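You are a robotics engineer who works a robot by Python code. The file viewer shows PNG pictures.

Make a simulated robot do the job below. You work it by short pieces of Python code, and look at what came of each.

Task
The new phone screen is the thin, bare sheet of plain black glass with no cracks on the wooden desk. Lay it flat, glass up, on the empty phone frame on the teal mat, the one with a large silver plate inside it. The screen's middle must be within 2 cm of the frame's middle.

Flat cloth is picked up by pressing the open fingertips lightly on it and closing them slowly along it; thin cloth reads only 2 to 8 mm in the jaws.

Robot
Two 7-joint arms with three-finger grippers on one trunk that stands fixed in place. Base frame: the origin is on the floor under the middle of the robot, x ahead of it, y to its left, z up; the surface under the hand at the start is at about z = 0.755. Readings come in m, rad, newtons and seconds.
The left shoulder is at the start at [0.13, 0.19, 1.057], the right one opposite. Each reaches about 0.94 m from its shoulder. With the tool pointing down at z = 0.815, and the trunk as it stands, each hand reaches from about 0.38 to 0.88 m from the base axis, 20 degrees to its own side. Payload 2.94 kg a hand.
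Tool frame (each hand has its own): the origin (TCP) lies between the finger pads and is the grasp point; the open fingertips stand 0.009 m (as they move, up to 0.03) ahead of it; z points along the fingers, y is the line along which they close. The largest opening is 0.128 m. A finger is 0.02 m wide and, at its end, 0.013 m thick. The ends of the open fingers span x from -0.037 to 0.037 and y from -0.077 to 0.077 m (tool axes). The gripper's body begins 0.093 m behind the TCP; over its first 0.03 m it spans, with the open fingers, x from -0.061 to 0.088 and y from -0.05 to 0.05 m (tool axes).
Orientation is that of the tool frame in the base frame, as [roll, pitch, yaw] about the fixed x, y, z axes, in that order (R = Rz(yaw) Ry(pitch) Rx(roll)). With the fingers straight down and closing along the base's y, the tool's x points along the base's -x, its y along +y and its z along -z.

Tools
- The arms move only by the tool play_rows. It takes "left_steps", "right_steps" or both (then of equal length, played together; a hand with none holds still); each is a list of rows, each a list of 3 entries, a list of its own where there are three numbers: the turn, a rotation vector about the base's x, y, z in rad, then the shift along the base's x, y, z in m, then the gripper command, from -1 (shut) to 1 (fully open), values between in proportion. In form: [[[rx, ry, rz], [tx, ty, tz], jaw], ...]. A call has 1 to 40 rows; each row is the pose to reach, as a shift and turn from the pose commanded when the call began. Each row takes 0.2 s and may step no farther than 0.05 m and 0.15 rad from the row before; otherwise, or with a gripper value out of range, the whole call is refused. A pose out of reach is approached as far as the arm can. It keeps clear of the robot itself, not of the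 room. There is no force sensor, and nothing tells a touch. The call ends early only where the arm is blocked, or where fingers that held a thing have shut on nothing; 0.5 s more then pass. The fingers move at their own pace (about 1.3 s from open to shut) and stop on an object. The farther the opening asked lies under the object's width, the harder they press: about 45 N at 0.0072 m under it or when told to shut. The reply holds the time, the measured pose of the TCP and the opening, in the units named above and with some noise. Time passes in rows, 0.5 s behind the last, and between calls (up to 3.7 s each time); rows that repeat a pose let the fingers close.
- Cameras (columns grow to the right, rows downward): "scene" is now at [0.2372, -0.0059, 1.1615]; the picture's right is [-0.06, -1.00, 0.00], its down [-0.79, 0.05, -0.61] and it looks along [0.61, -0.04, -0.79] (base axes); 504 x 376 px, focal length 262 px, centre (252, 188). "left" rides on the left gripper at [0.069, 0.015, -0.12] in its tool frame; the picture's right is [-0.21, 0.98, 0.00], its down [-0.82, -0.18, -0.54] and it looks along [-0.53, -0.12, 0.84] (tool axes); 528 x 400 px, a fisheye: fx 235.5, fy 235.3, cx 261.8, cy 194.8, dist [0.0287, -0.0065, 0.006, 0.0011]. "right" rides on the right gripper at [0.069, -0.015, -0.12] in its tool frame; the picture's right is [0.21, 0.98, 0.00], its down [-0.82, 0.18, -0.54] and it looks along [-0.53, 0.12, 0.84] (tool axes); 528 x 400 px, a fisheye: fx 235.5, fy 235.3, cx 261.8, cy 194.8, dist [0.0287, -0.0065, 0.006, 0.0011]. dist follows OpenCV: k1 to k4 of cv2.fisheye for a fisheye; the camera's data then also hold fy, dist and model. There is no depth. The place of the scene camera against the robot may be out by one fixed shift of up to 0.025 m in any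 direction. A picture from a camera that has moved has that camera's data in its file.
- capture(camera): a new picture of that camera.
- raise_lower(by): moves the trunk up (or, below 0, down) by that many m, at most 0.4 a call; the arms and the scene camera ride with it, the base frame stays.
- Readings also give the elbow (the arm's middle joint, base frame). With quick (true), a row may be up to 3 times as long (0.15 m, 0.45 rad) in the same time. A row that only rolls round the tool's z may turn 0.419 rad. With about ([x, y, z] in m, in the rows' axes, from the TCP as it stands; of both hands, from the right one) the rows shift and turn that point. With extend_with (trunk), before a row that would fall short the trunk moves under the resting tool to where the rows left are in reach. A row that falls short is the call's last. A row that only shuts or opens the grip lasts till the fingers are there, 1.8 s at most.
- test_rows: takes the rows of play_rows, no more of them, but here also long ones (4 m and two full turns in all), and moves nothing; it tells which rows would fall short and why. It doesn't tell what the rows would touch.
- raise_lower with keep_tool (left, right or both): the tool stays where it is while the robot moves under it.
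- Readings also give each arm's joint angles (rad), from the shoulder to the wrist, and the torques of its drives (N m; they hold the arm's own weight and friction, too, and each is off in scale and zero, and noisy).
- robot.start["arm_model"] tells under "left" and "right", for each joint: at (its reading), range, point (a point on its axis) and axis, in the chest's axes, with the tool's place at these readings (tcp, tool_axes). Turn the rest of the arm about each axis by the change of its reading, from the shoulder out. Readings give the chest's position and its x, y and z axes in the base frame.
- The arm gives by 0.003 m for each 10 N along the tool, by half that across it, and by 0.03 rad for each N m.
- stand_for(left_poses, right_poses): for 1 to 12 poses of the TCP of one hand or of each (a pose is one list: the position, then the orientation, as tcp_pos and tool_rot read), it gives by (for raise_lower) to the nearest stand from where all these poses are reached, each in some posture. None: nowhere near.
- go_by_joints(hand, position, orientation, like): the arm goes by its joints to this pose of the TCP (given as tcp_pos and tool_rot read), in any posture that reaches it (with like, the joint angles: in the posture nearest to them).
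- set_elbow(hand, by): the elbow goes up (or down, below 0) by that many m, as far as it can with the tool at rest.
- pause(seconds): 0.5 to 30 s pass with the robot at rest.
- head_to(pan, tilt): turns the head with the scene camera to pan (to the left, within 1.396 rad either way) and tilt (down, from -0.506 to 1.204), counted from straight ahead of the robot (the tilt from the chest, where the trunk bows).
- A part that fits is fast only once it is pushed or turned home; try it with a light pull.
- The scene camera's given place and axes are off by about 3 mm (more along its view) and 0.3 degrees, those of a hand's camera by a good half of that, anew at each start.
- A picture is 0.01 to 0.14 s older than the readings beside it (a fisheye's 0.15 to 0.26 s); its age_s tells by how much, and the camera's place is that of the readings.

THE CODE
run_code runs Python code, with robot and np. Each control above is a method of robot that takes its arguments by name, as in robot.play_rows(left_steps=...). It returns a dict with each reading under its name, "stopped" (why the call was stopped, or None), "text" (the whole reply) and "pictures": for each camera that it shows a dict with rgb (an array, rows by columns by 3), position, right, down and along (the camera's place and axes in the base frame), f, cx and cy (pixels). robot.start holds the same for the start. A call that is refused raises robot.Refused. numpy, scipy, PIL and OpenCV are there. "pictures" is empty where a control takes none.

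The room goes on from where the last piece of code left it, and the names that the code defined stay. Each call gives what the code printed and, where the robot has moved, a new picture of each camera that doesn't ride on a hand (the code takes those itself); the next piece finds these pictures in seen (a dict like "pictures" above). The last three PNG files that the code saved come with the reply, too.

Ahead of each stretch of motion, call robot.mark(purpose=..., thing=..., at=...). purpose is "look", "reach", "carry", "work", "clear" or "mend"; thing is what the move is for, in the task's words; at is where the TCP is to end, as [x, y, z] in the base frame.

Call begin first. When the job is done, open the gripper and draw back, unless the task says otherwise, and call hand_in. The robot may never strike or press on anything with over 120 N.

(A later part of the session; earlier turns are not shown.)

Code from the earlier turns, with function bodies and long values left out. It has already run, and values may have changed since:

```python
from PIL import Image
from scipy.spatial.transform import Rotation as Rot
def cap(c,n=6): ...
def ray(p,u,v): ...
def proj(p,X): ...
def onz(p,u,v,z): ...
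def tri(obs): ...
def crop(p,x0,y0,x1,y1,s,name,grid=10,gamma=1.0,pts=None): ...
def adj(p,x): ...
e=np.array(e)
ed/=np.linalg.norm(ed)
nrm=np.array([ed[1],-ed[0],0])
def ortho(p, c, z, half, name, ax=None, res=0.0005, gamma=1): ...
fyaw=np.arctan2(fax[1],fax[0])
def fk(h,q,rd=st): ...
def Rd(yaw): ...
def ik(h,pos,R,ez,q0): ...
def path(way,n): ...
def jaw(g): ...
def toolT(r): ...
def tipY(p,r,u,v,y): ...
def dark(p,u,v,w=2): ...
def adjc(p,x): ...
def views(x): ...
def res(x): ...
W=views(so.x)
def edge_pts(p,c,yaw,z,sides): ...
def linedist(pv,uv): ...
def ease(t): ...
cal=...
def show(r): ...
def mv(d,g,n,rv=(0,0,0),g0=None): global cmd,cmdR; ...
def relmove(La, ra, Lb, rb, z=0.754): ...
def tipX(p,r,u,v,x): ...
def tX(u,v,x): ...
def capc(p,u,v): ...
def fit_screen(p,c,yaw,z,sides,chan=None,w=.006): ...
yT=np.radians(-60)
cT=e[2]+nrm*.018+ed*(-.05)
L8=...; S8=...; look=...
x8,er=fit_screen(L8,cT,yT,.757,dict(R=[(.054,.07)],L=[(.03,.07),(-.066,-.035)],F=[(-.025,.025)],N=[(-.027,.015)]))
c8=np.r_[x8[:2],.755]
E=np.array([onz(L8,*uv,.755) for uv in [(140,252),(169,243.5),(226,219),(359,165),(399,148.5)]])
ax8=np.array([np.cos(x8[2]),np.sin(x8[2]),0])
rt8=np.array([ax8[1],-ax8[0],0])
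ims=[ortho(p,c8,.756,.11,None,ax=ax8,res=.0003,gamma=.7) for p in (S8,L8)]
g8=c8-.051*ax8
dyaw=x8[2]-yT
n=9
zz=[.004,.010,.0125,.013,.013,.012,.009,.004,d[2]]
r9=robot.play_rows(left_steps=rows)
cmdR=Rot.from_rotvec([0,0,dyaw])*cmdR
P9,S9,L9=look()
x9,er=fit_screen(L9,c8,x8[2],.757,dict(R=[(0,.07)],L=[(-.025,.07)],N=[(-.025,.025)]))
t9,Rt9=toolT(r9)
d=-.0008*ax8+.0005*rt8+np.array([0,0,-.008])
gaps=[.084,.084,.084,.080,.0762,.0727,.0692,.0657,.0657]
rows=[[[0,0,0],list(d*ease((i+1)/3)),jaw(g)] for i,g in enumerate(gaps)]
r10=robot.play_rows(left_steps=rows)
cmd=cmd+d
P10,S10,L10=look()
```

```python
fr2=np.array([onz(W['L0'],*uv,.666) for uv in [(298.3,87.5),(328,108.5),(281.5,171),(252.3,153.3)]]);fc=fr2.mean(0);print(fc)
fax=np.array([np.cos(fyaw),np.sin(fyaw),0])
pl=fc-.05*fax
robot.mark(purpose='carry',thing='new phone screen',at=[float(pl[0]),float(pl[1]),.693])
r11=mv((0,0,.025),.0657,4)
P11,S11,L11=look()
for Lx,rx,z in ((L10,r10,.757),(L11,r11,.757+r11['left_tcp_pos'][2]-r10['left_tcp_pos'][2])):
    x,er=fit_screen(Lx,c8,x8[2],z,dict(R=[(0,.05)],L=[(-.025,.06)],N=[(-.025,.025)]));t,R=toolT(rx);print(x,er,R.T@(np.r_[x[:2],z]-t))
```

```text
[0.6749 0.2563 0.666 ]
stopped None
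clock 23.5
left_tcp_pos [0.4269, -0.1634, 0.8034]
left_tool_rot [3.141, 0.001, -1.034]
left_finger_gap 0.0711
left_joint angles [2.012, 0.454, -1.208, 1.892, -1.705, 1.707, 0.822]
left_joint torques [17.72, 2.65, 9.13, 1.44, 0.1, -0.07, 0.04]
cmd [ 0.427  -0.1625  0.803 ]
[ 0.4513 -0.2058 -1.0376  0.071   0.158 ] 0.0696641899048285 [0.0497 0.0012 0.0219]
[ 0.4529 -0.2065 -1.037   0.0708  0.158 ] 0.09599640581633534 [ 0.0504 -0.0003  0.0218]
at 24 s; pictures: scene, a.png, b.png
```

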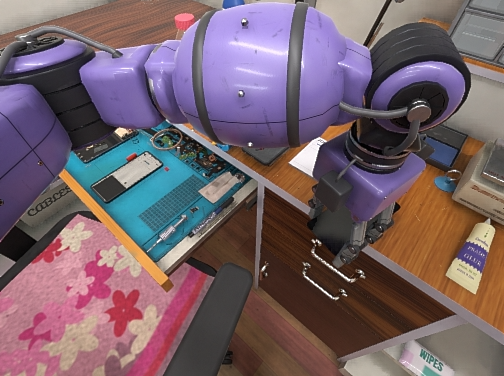

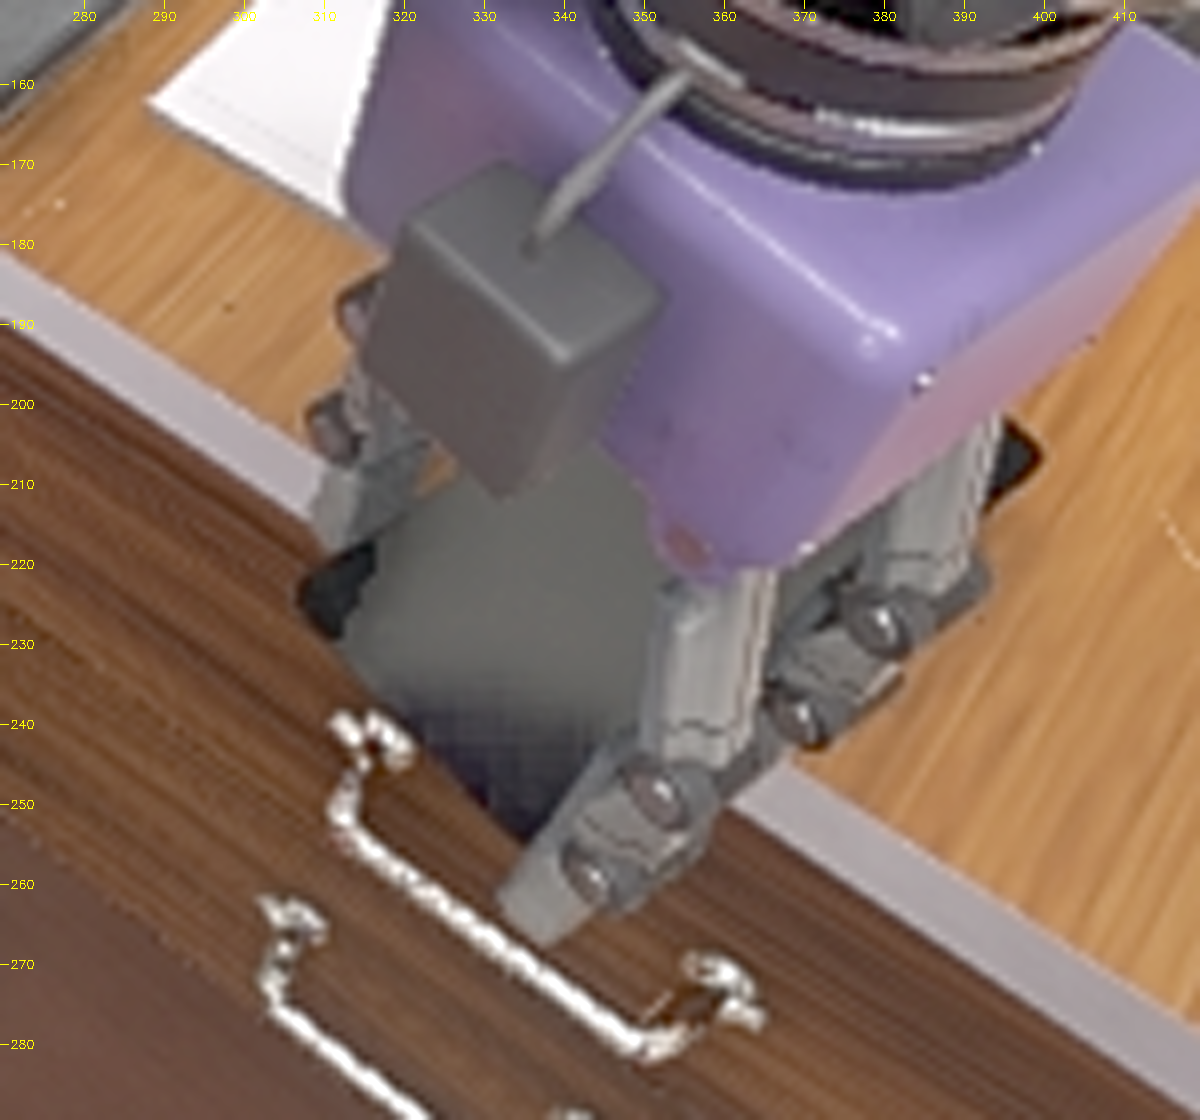

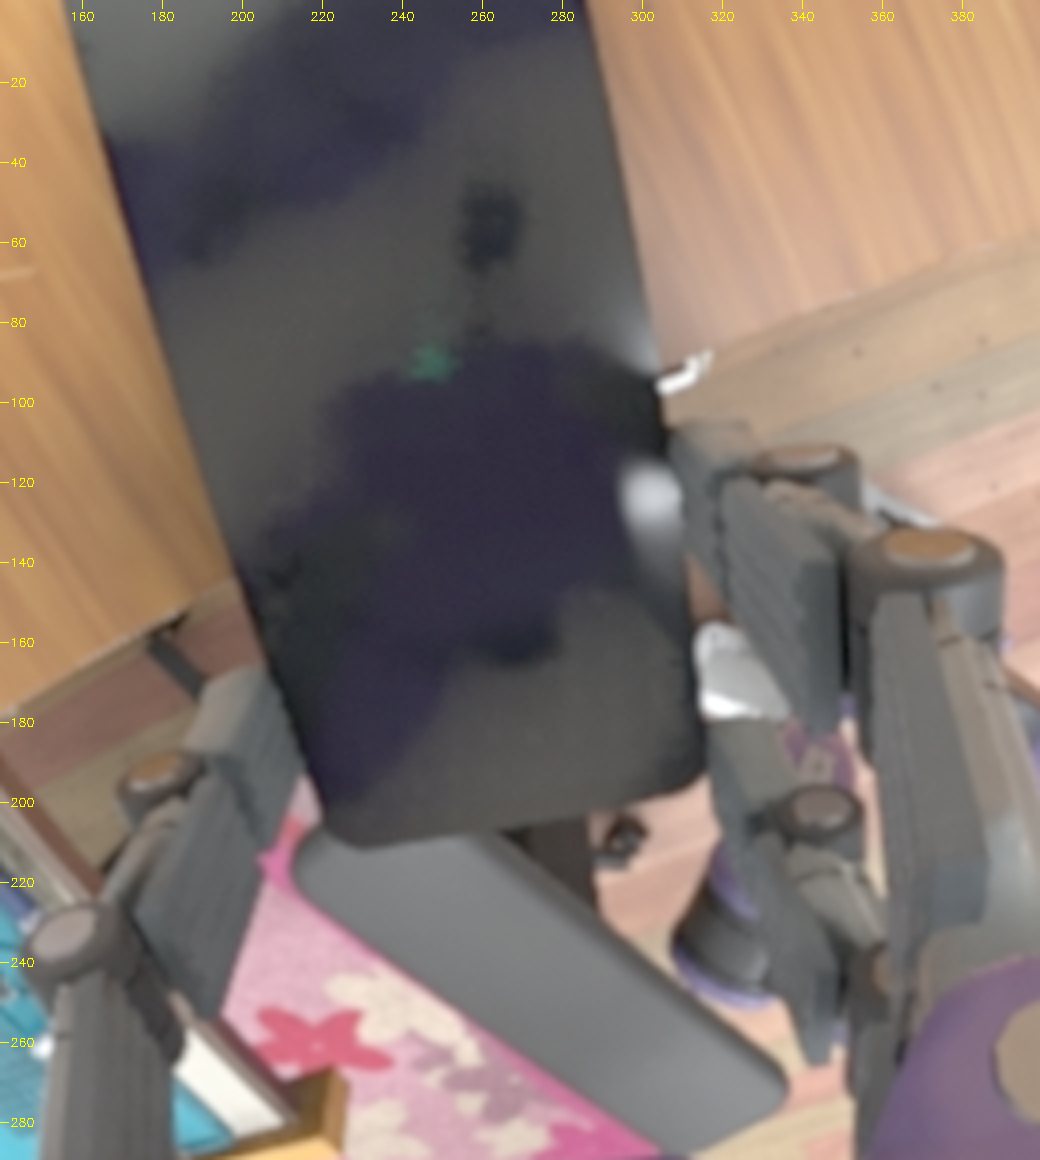

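```python
def dk(al,inw,z): p=e[2]+ed*al+nrm*inw;p[2]=z;return p
pl=fc-.0505*fax;hv=np.r_[pl[:2],.722]
pts,s=path([cmd,dk(.10,-.125,.803),dk(.25,-.187,.778),hv],22)
dyaw=fyaw-(x8[2]-.003)
rows=[[[0,0,dyaw*si],list(p-cmd),jaw(.0657)] for p,si in zip(pts,s)]
for p,si in list(zip(pts,s))[::2]:
    y=x8[2]+dyaw*si;a=np.array([np.cos(y),np.sin(y),0]);k=p+.131*a+.036*np.array([-a[1],a[0],0])
    print(p,'far-left corner along %.3f inward %.3f z %.3f'%((k-e[2])@ed,(k-e[2])@nrm,p[2]-.024))
t=robot.test_rows(left_steps=rows+[[[0,0,dyaw],list(np.r_[pl[:2],.69]-cmd),0]])['text'];print(t)
if t.startswith('every'):
    r12=robot.play_rows(left_steps=rows);cmd=hv.copy();cmdR=Rot.from_rotvec([0,0,dyaw])*cmdR;show(r12)
    def look(n=4):
        P={c:cap(c,n) for c in ['scene','left','right']}
        crop(P['scene'],50,110,200,240,8,'a.png',gamma=.7)
        crop(P['left'],100,0,440,300,4,'b.png',gamma=.7,grid=20)
        crop(P['right'],370,70,510,210,8,'c.png',gamma=.7)
        return P,*cal(P)
    P12,S12,L12,R12=look()
```

```text
[ 0.4274 -0.1599  0.8031] far-left corner along -0.032 inward 0.104 z 0.779
[ 0.4304 -0.1391  0.8037] far-left corner along -0.013 inward 0.091 z 0.780
[ 0.4367 -0.0993  0.8048] far-left corner along 0.022 inward 0.067 z 0.781
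[ 0.447  -0.044   0.8049] far-left corner along 0.072 inward 0.035 z 0.781
[0.4637 0.0217 0.8014] far-left corner along 0.134 inward -0.000 z 0.777
[0.4891 0.0907 0.7919] far-left corner along 0.206 inward -0.032 z 0.768
[0.5229 0.1545 0.777 ] far-left corner along 0.280 inward -0.055 z 0.753
[0.5612 0.2071 0.7591] far-left corner along 0.348 inward -0.066 z 0.735
[0.5967 0.2476 0.7423] far-left corner along 0.406 inward -0.071 z 0.718
[0.6232 0.2755 0.7296] far-left corner along 0.447 inward -0.072 z 0.706
[0.6372 0.2899 0.7229] far-left corner along 0.468 inward -0.073 z 0.699
every row is in reach
stopped None
clock 28.2
left_tcp_pos [0.6396, 0.2903, 0.7206]
left_tool_rot [-3.136, 0.001, -0.776]
left_finger_gap 0.0711
left_joint angles [1.611, 1.34, -1.082, 1.621, -1.669, 1.408, -0.103]
left_joint torques [15.2, 10.21, 9.22, 0.94, -0.02, -0.12, 0.06]
cmd [0.6389 0.2917 0.722 ]
at 28 s; pictures: scene, a.png, b.png, c.png
```

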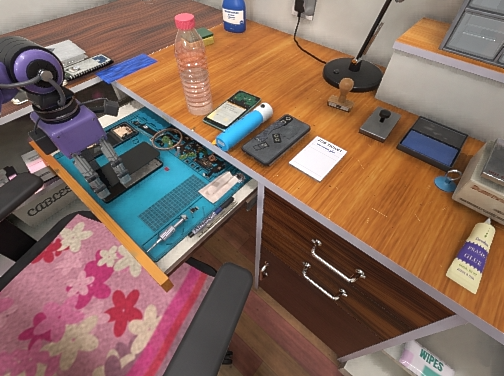

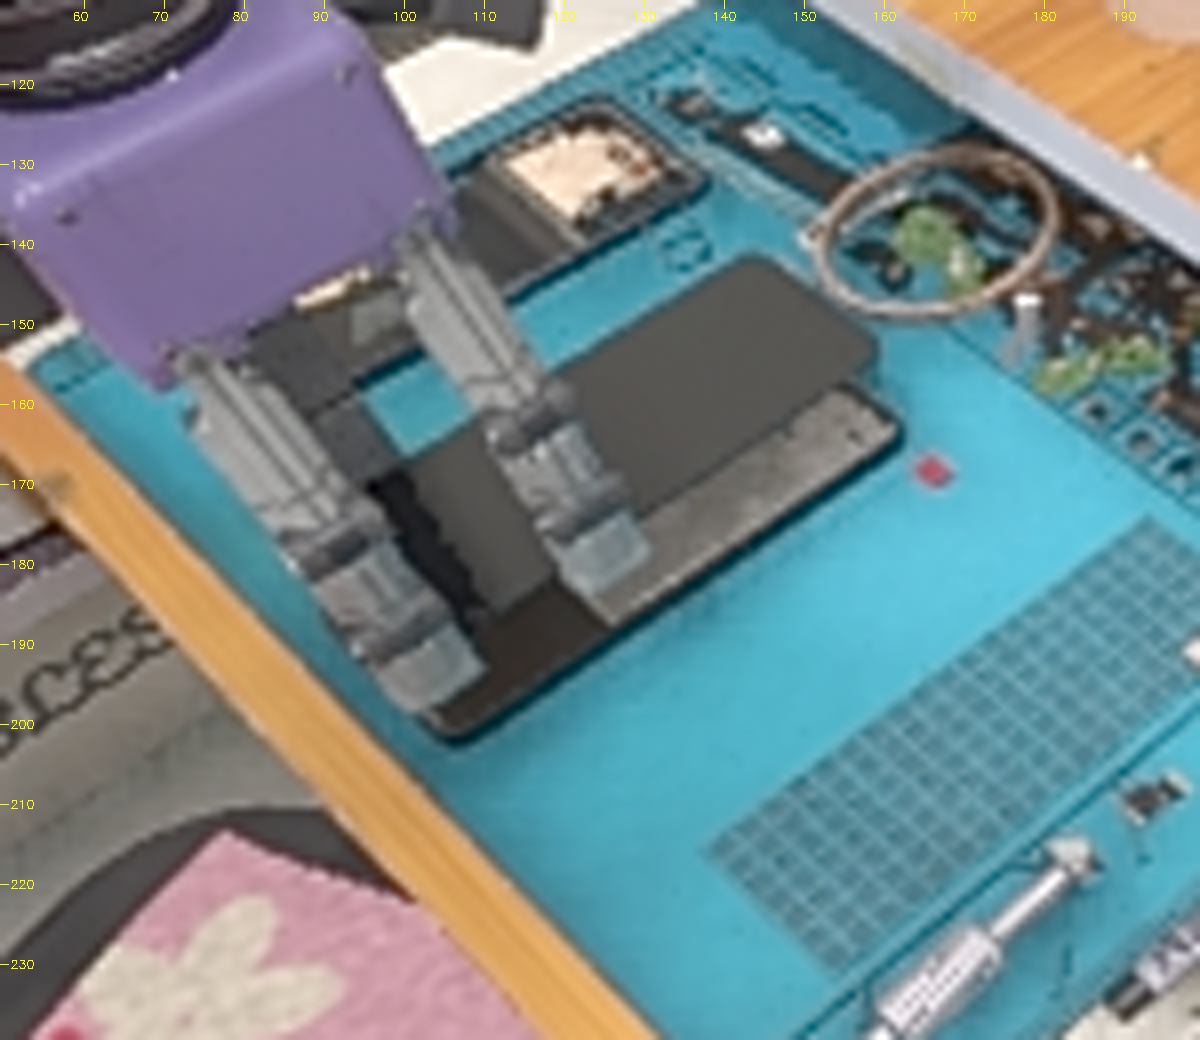

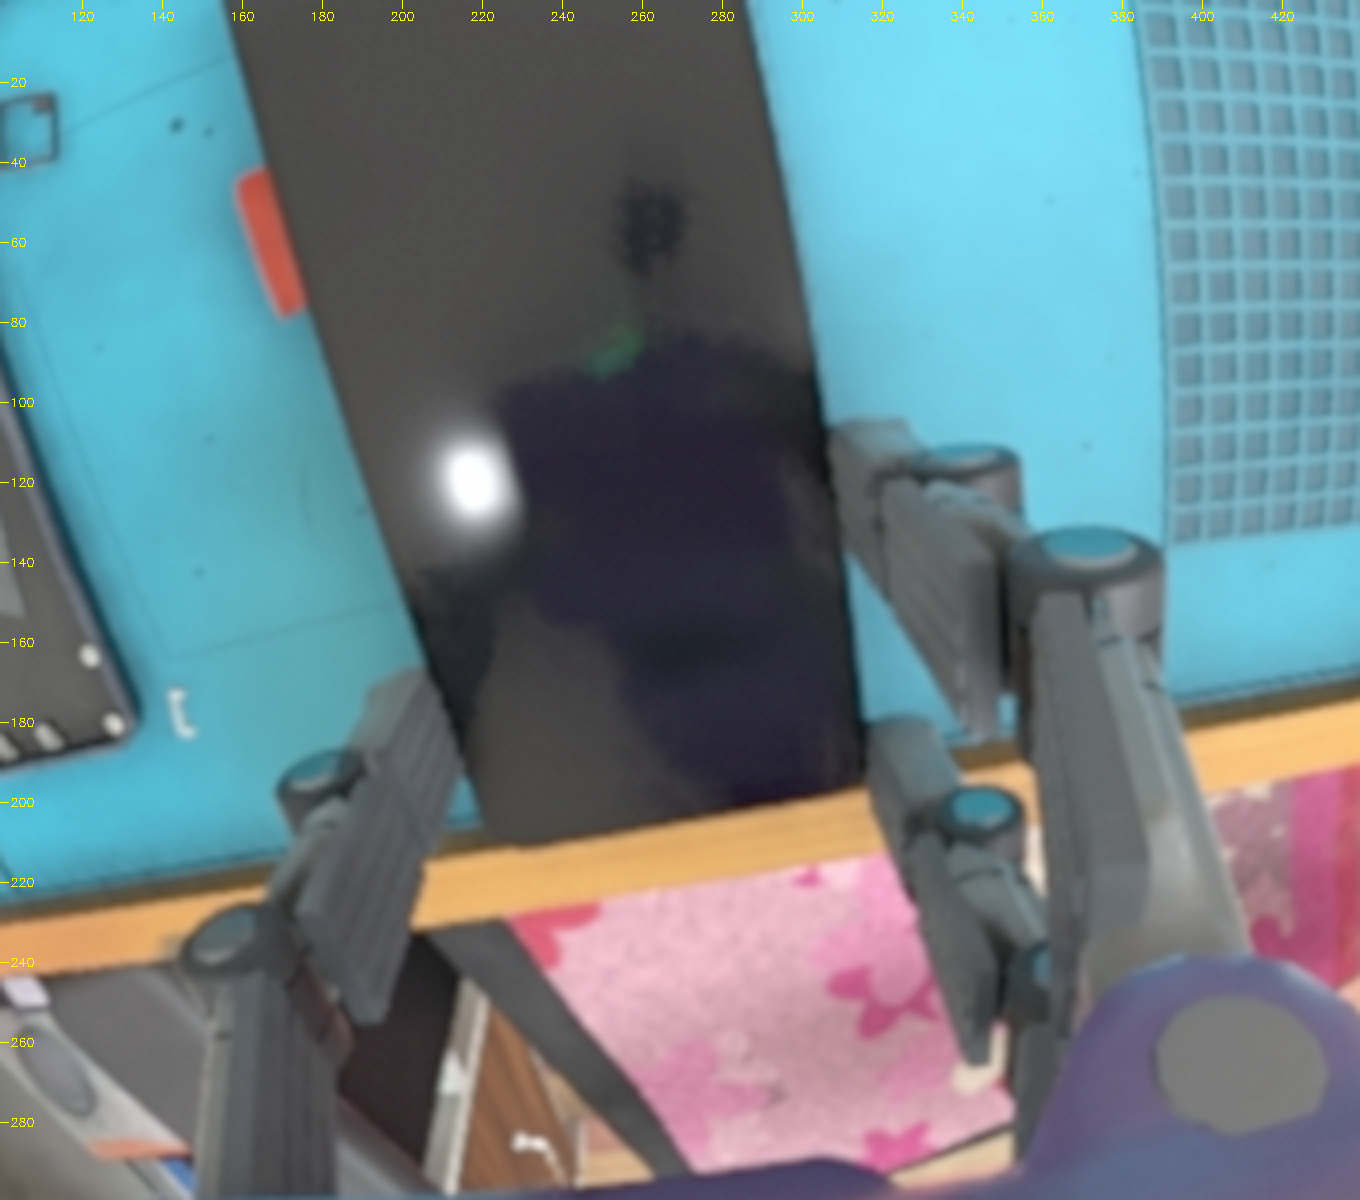

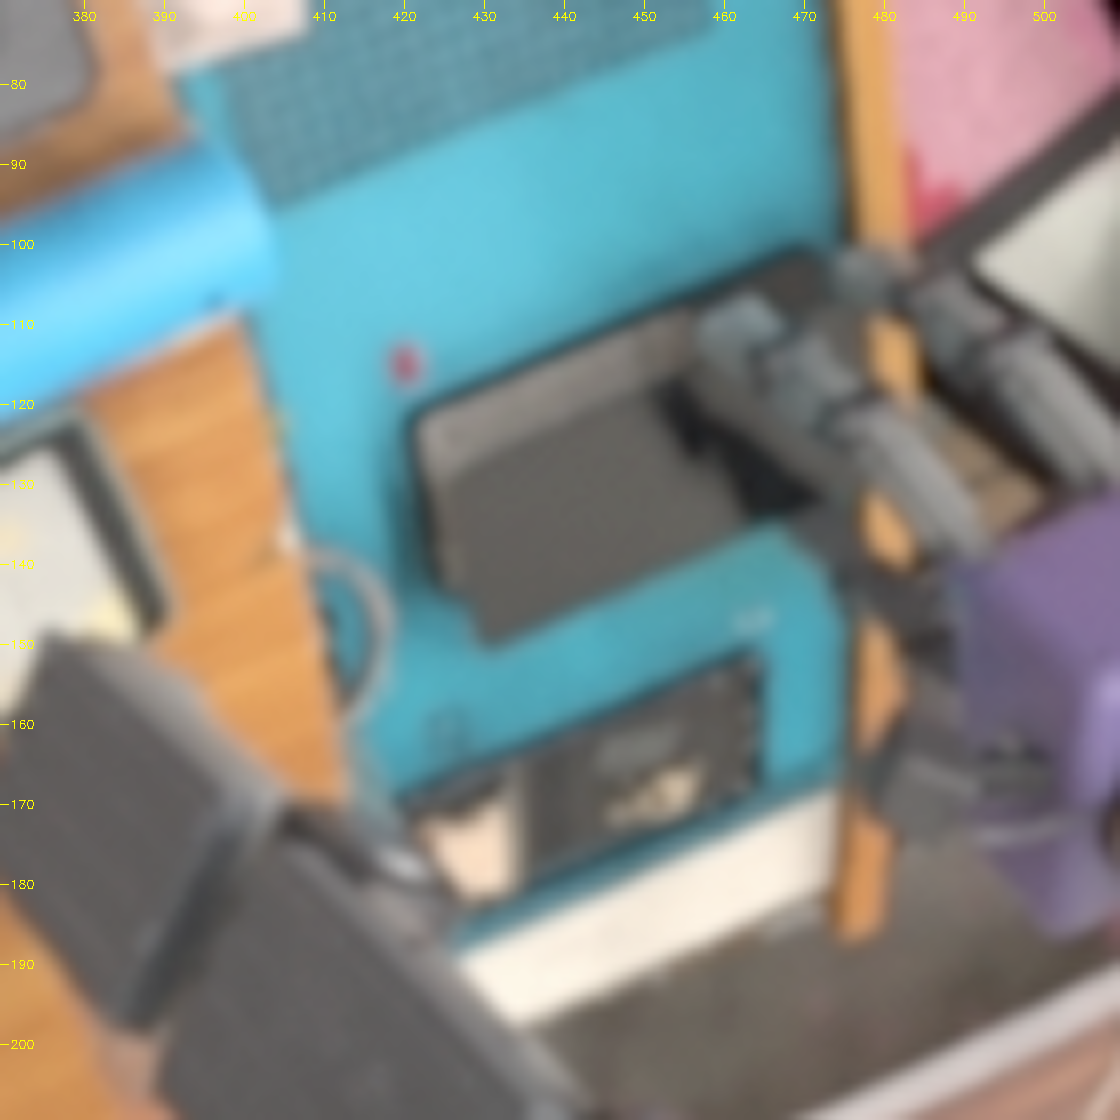

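```python
t12,Rt12=toolT(r12);L0=W['L0'];S0=W['S0']
F={'grid':((392.5,135.3),(254.5,76.5),(137.5,216)),'screw':((121.7,163.3),(342.3,152.4),(92,157)),'sp1':((143.6,30.7),(292.7,171),(138.5,149)),'sp2':((149.3,142.4),(328,146.5),None),'sp3':((189.6,127),(312,138),None)}
for n,(a,b,c) in F.items():
    print(n,'L12-L0',*tri([(L12,*a),(L0,*b)]))
    if c: print('    L12-S',*tri([(L12,*a),(S0,*c)]),'\n    L0-S',*tri([(L0,*b),(S0,*c)]))
def planex(pa,a1,a2,pb,b):
    n=np.cross(ray(pa,*a1),ray(pa,*a2));d=ray(pb,*b);return pb['position']+d*((pa['position']-pb['position'])@n)/(d@n)
for b in [(210,214),(310,198),(400,181.5)]:
    X=planex(L0,(291,75),(344.5,114.5),L12,b);print('lip',X,Rt12.T@(X-t12))
def rect(c,yaw,z,w,l,rad=.007):
    a=np.array([np.cos(yaw),np.sin(yaw),0]);r=np.array([a[1],-a[0],0]);o=[]
    for k,(sa,sr) in enumerate([(1,1),(-1,1),(-1,-1),(1,-1)]):
        for th in np.linspace(0,np.pi/2,4)+k*np.pi/2:
            o.append(np.r_[c[:2],z]+a*(sa*(l/2-rad)+rad*np.cos(th))+r*(sr*(w/2-rad)+rad*np.sin(th)))
    return np.array(o)
sc12=t12+Rt12@[.0505,0,.022];print(sc12,fc)
pp=list(proj(S12,rect(sc12,-.779,sc12[2],.071,.1595)))+list(proj(S12,rect(fc,fyaw,.666,.073,.163)))
crop(P12['scene'],70,130,190,220,10,'a.png',gamma=.7,pts=pp)
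Image.fromarray(np.hstack([ortho(p,fc,.666,.1,None,ax=fax,res=.0002,gamma=.7)[:,200:800] for p in (L0,S0,W['R0'])])).save('b.png')
```

```text
grid L12-L0 [0.5551 0.2131 0.6591] [array([ 1. , -1.2]), array([ 0.7, -0.2])]
    L12-S [0.5552 0.2129 0.658 ] [array([ 0.5, -1.9]), array([-0.8,  0.2])] 
    L0-S [0.5555 0.2115 0.658 ] [array([-0.1,  0.2]), array([-0.1,  0.1])]
screw L12-L0 [0.739  0.3597 0.6729] [array([0.6, 0. ]), array([0.1, 0.3])]
    L12-S [0.7415 0.3627 0.6667] [array([ 0.9, -1.6]), array([-0.7, -0.3])] 
    L0-S [0.742  0.3617 0.6653] [array([-0.,  0.]), array([ 0., -0.])]
sp1 L12-L0 [0.7423 0.2472 0.7107] [array([1.2, 0.4]), array([0.1, 0.4])]
    L12-S [0.7726 0.253  0.6561] [array([-0.4, -2.2]), array([-0.5,  0.4])] 
    L0-S [0.7672 0.2486 0.6621] [array([-0.1,  0.1]), array([-0.1,  0.1])]
sp2 L12-L0 [0.7231 0.3313 0.6665] [array([ 0.9, -0.1]), array([0.2, 0.3])]
sp3 L12-L0 [0.6972 0.2997 0.6703] [array([ 1.6, -0.5]), array([0.5, 0.4])]
lip [0.6484 0.3616 0.6746] [-0.0436 -0.0568  0.0463]
lip [0.5858 0.299  0.6755] [-0.0444  0.0317  0.045 ]
lip [0.5267 0.2399 0.6748] [-0.0452  0.1153  0.0452]
[0.6757 0.255  0.6985] [0.6749 0.2563 0.666 ]
at 28 s; pictures: a.png, b.png
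```

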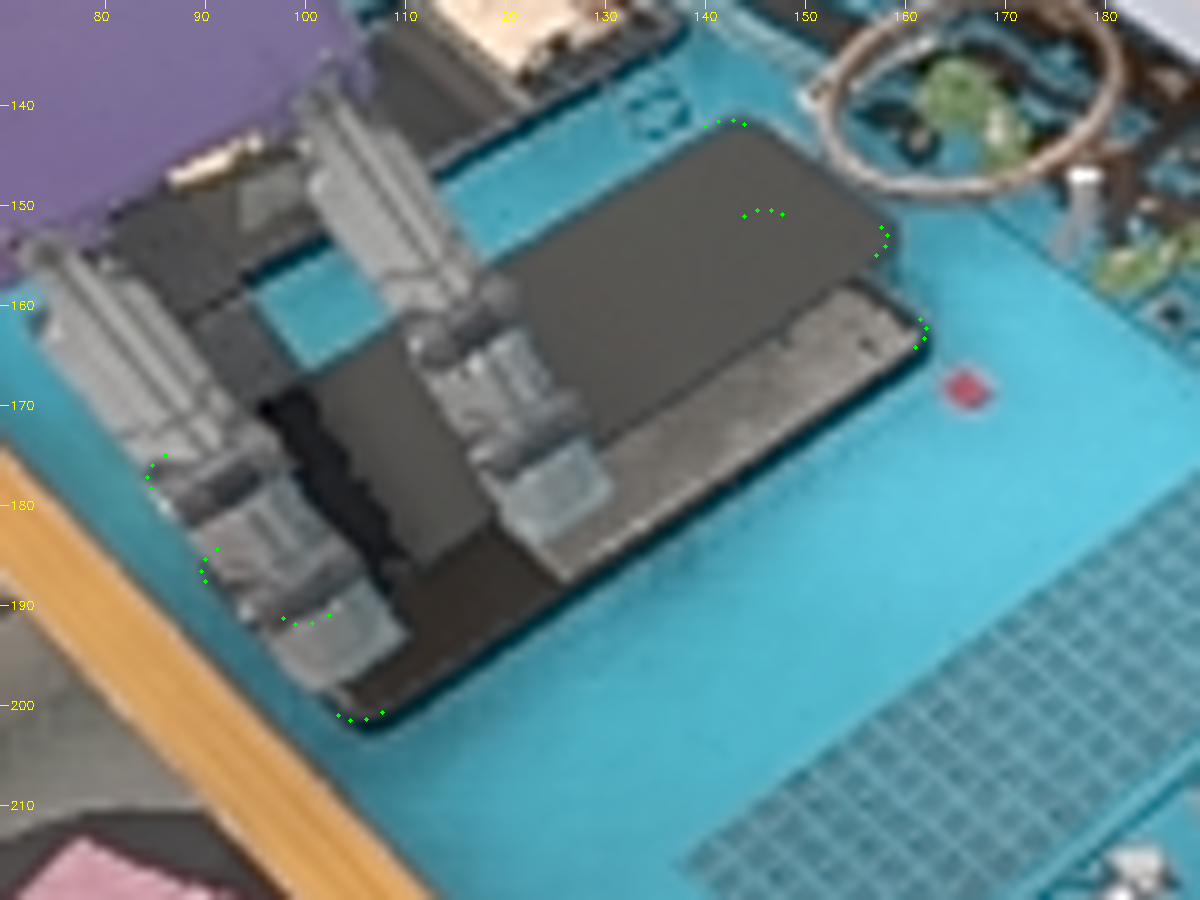

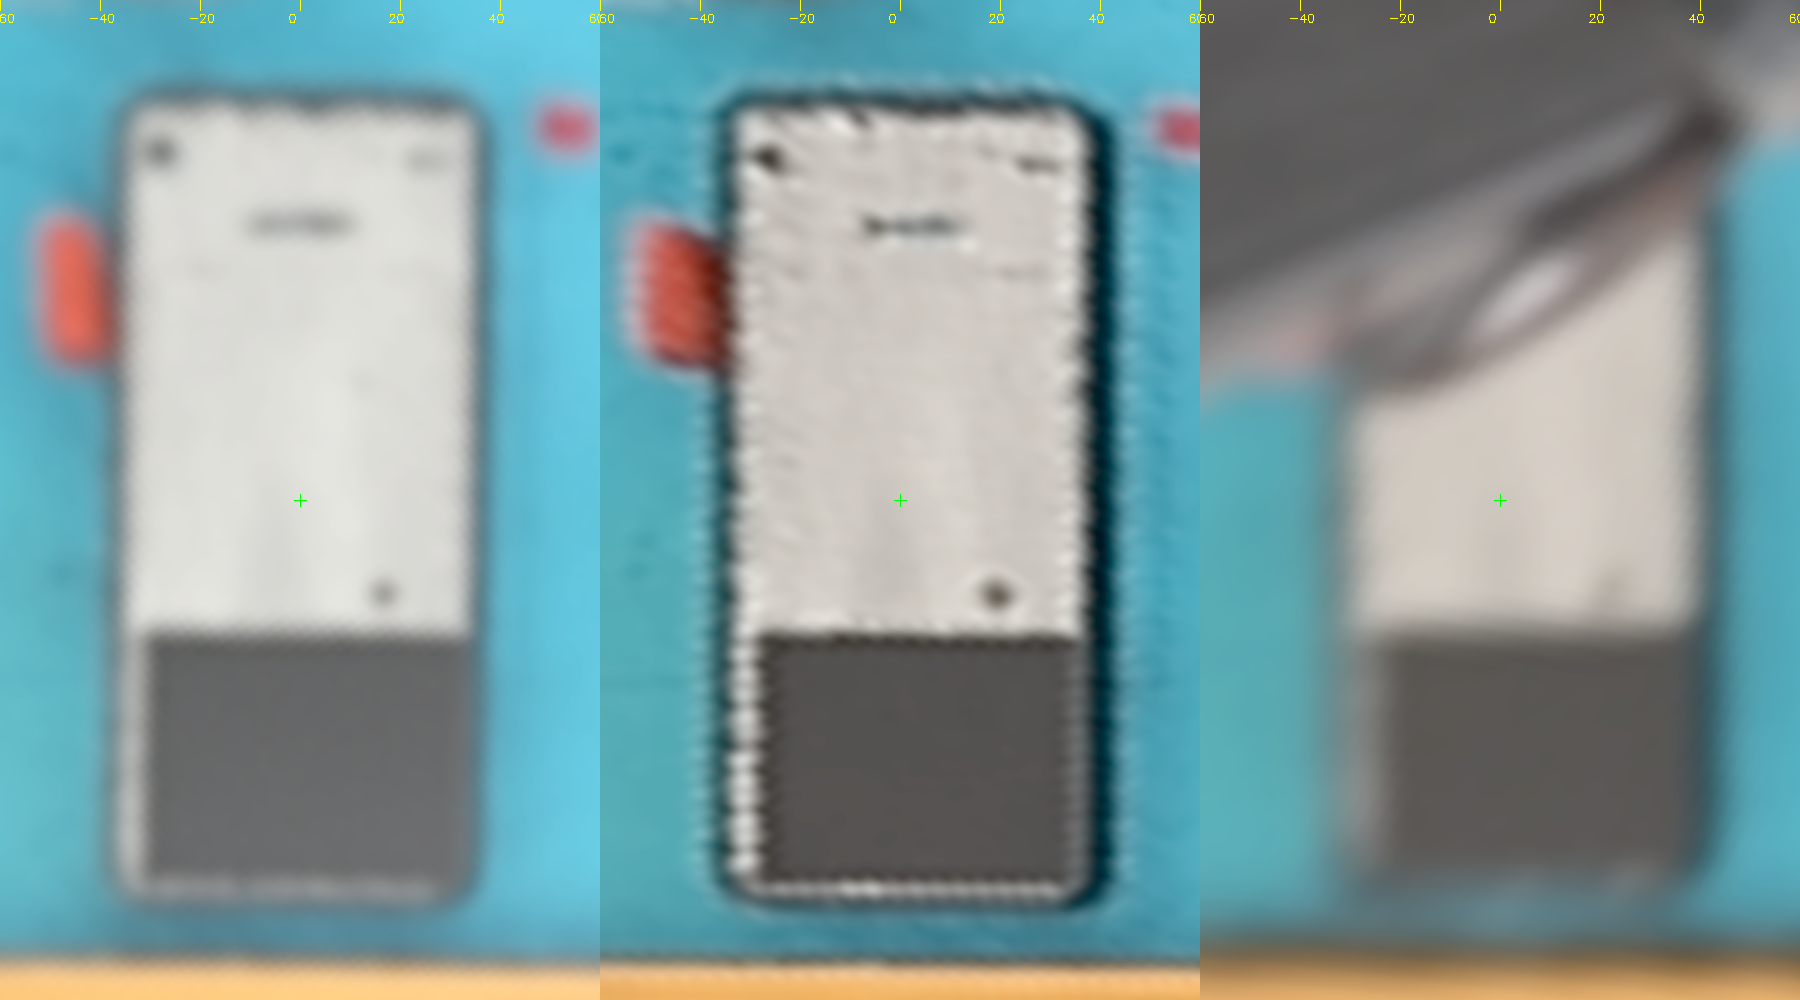

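```python
r13=mv((0.0003,0.0008,.691-cmd[2]),.0657,7)
P13,S13,L13,R13=look()
crop(P13['scene'],70,130,190,220,10,'a.png',gamma=.6,pts=list(proj(S13,rect(fc,fyaw,.664,.073,.163))))
```

```text
stopped None
clock 30.0
left_tcp_pos [0.6402, 0.2924, 0.6957]
left_tool_rot [3.141, -0.003, -0.778]
left_finger_gap 0.0711
left_joint angles [1.576, 1.314, -1.091, 1.588, -1.686, 1.367, -0.12]
left_joint torques [13.39, 8.16, 7.26, 0.77, 0.25, -0.07, 0.01]
cmd [0.6392 0.2925 0.691 ]
at 32 s; pictures: scene, b.png, c.png, a.png
```

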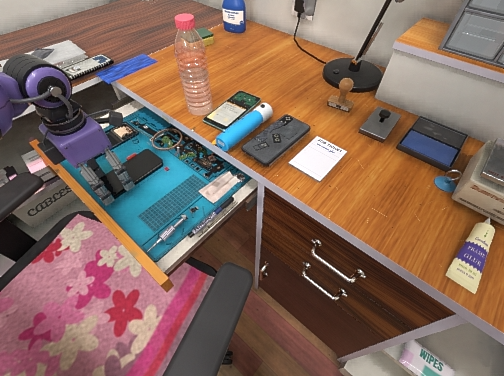

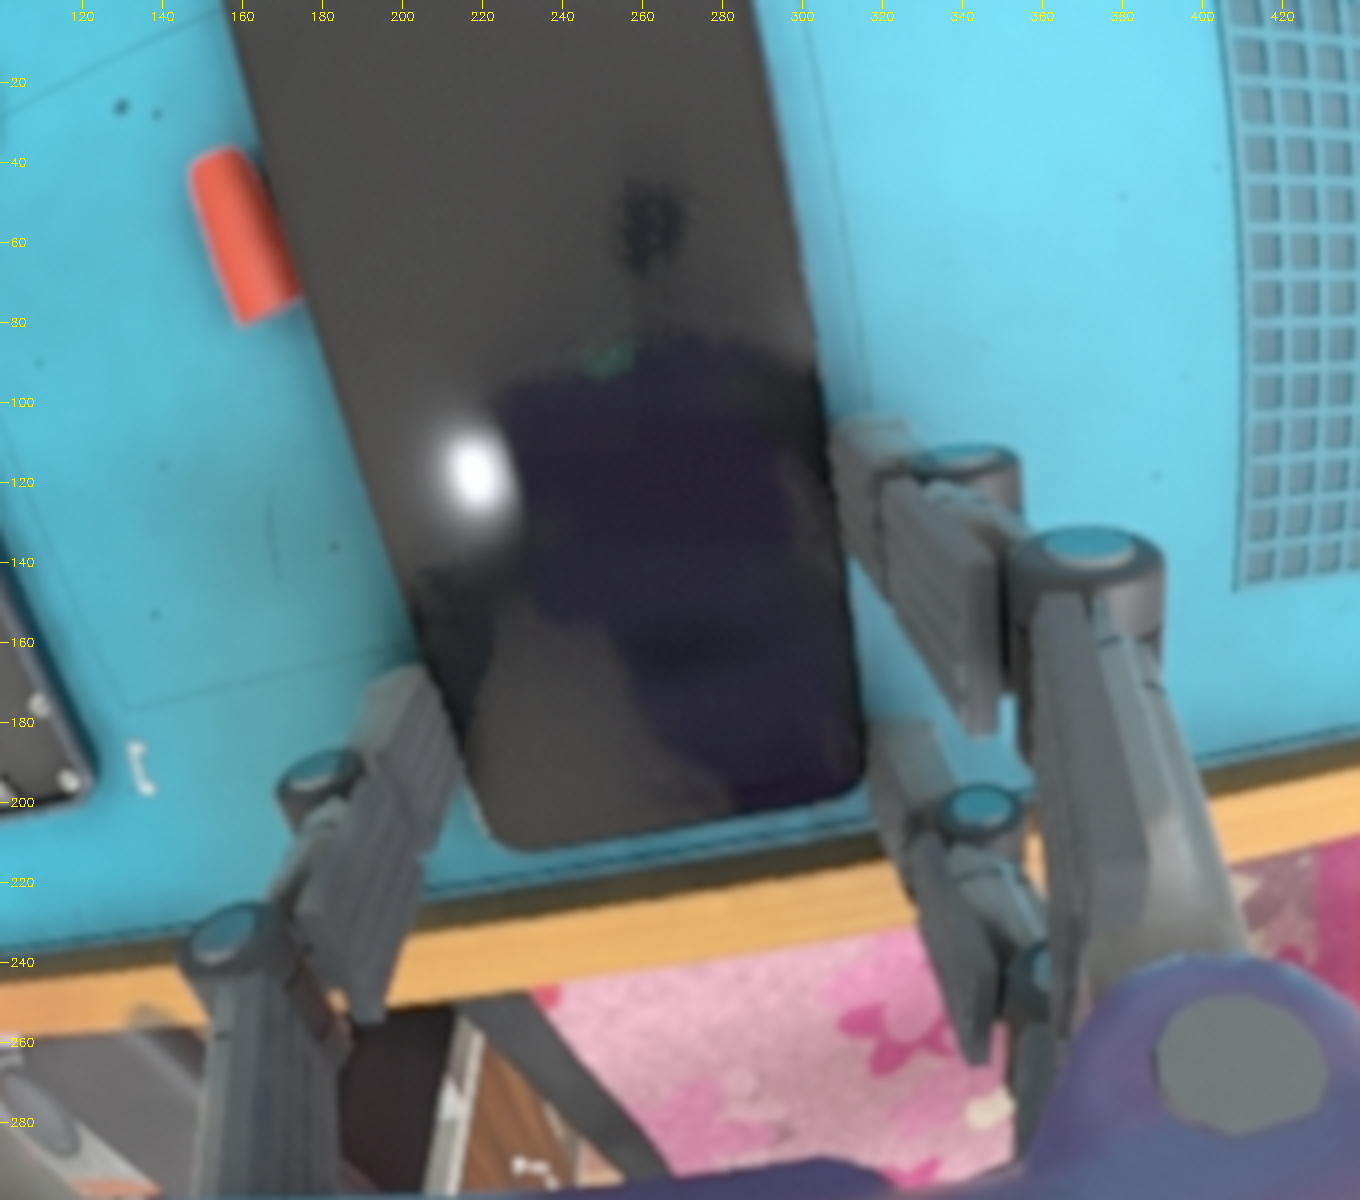

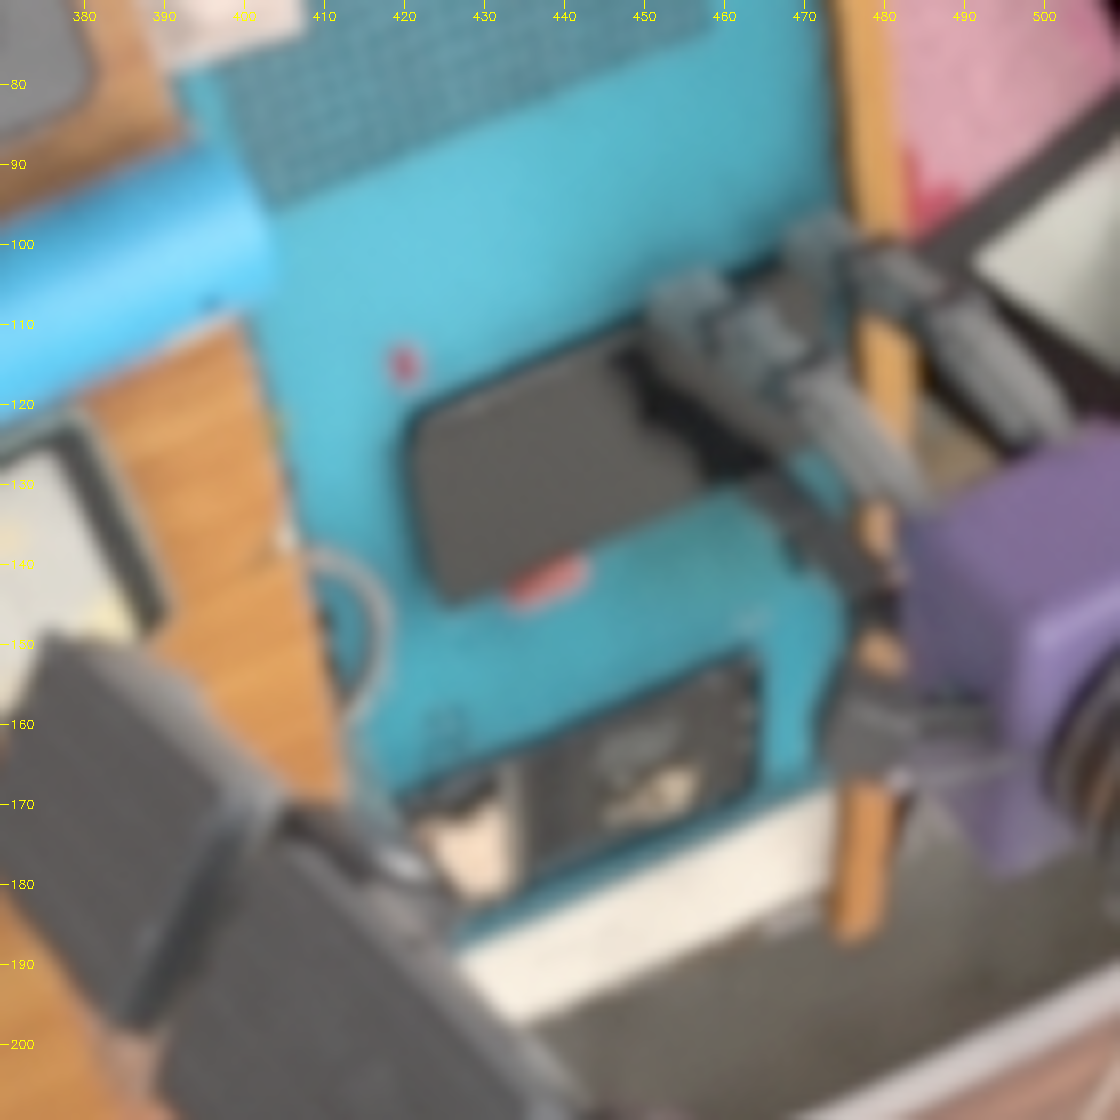

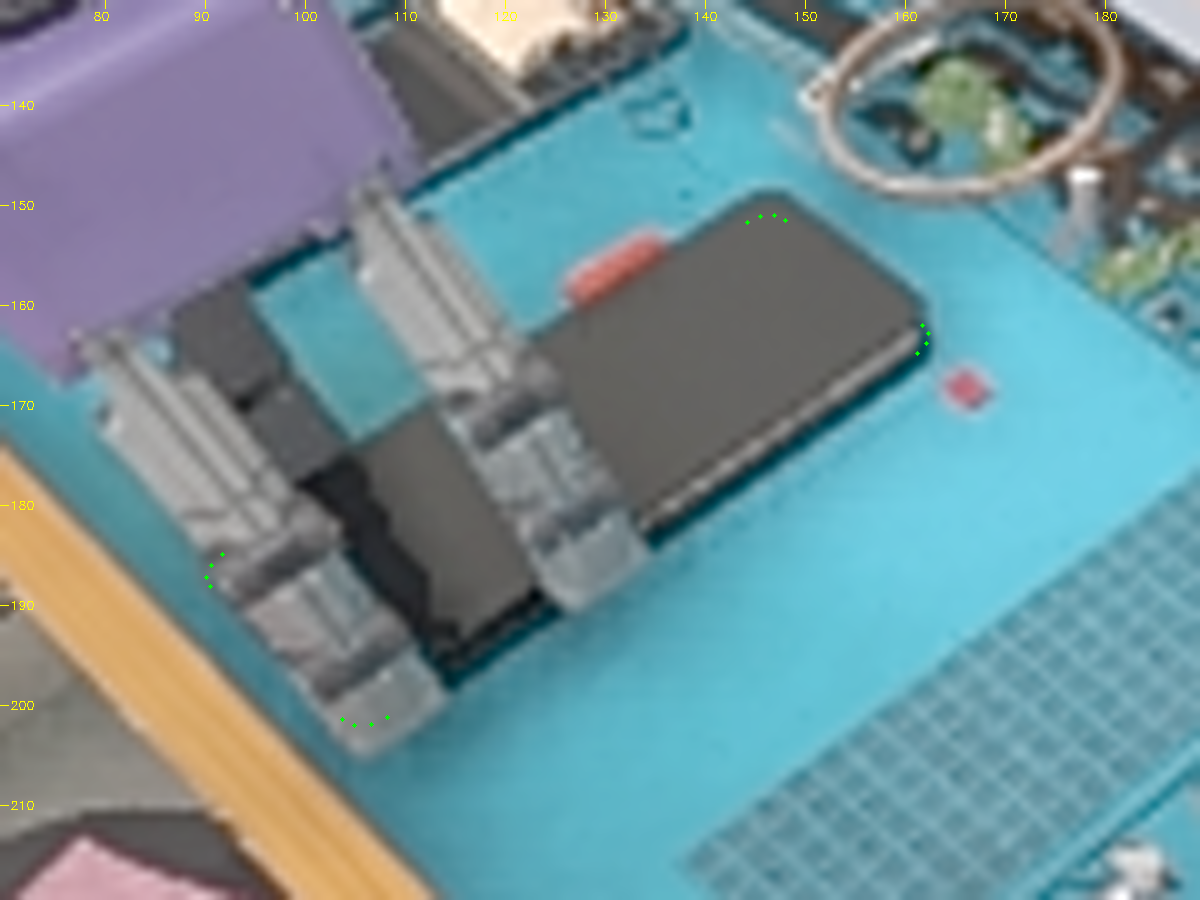

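```python
end=np.array([cmd[0]-.04,cmd[1]+.04,.85])
robot.mark(purpose='clear',thing='new phone screen',at=[float(v) for v in end])
rows=[[[0,0,0],[0,0,z],jaw(g)] for z,g in [(.003,.0657),(.0035,.076),(.0035,.082),(.0035,.088)]]
r14=robot.play_rows(left_steps=rows);cmd=cmd+[0,0,.0035];show(r14)
P14,S14,L14,R14=look()
crop(P14['scene'],70,130,190,220,10,'a.png',gamma=.6,pts=list(proj(S14,rect(fc,fyaw,.664,.073,.163))))
```

```text
stopped None
clock 33.1
left_tcp_pos [0.6398, 0.2915, 0.6924]
left_tool_rot [3.141, -0.002, -0.778]
left_finger_gap 0.0875
left_joint angles [1.574, 1.316, -1.093, 1.593, -1.689, 1.367, -0.115]
left_joint torques [15.65, 10.39, 8.78, 0.96, 0.19, -0.02, 0.02]
cmd [0.6392 0.2925 0.6945]
at 33 s; pictures: scene, b.png, c.png, a.png
```

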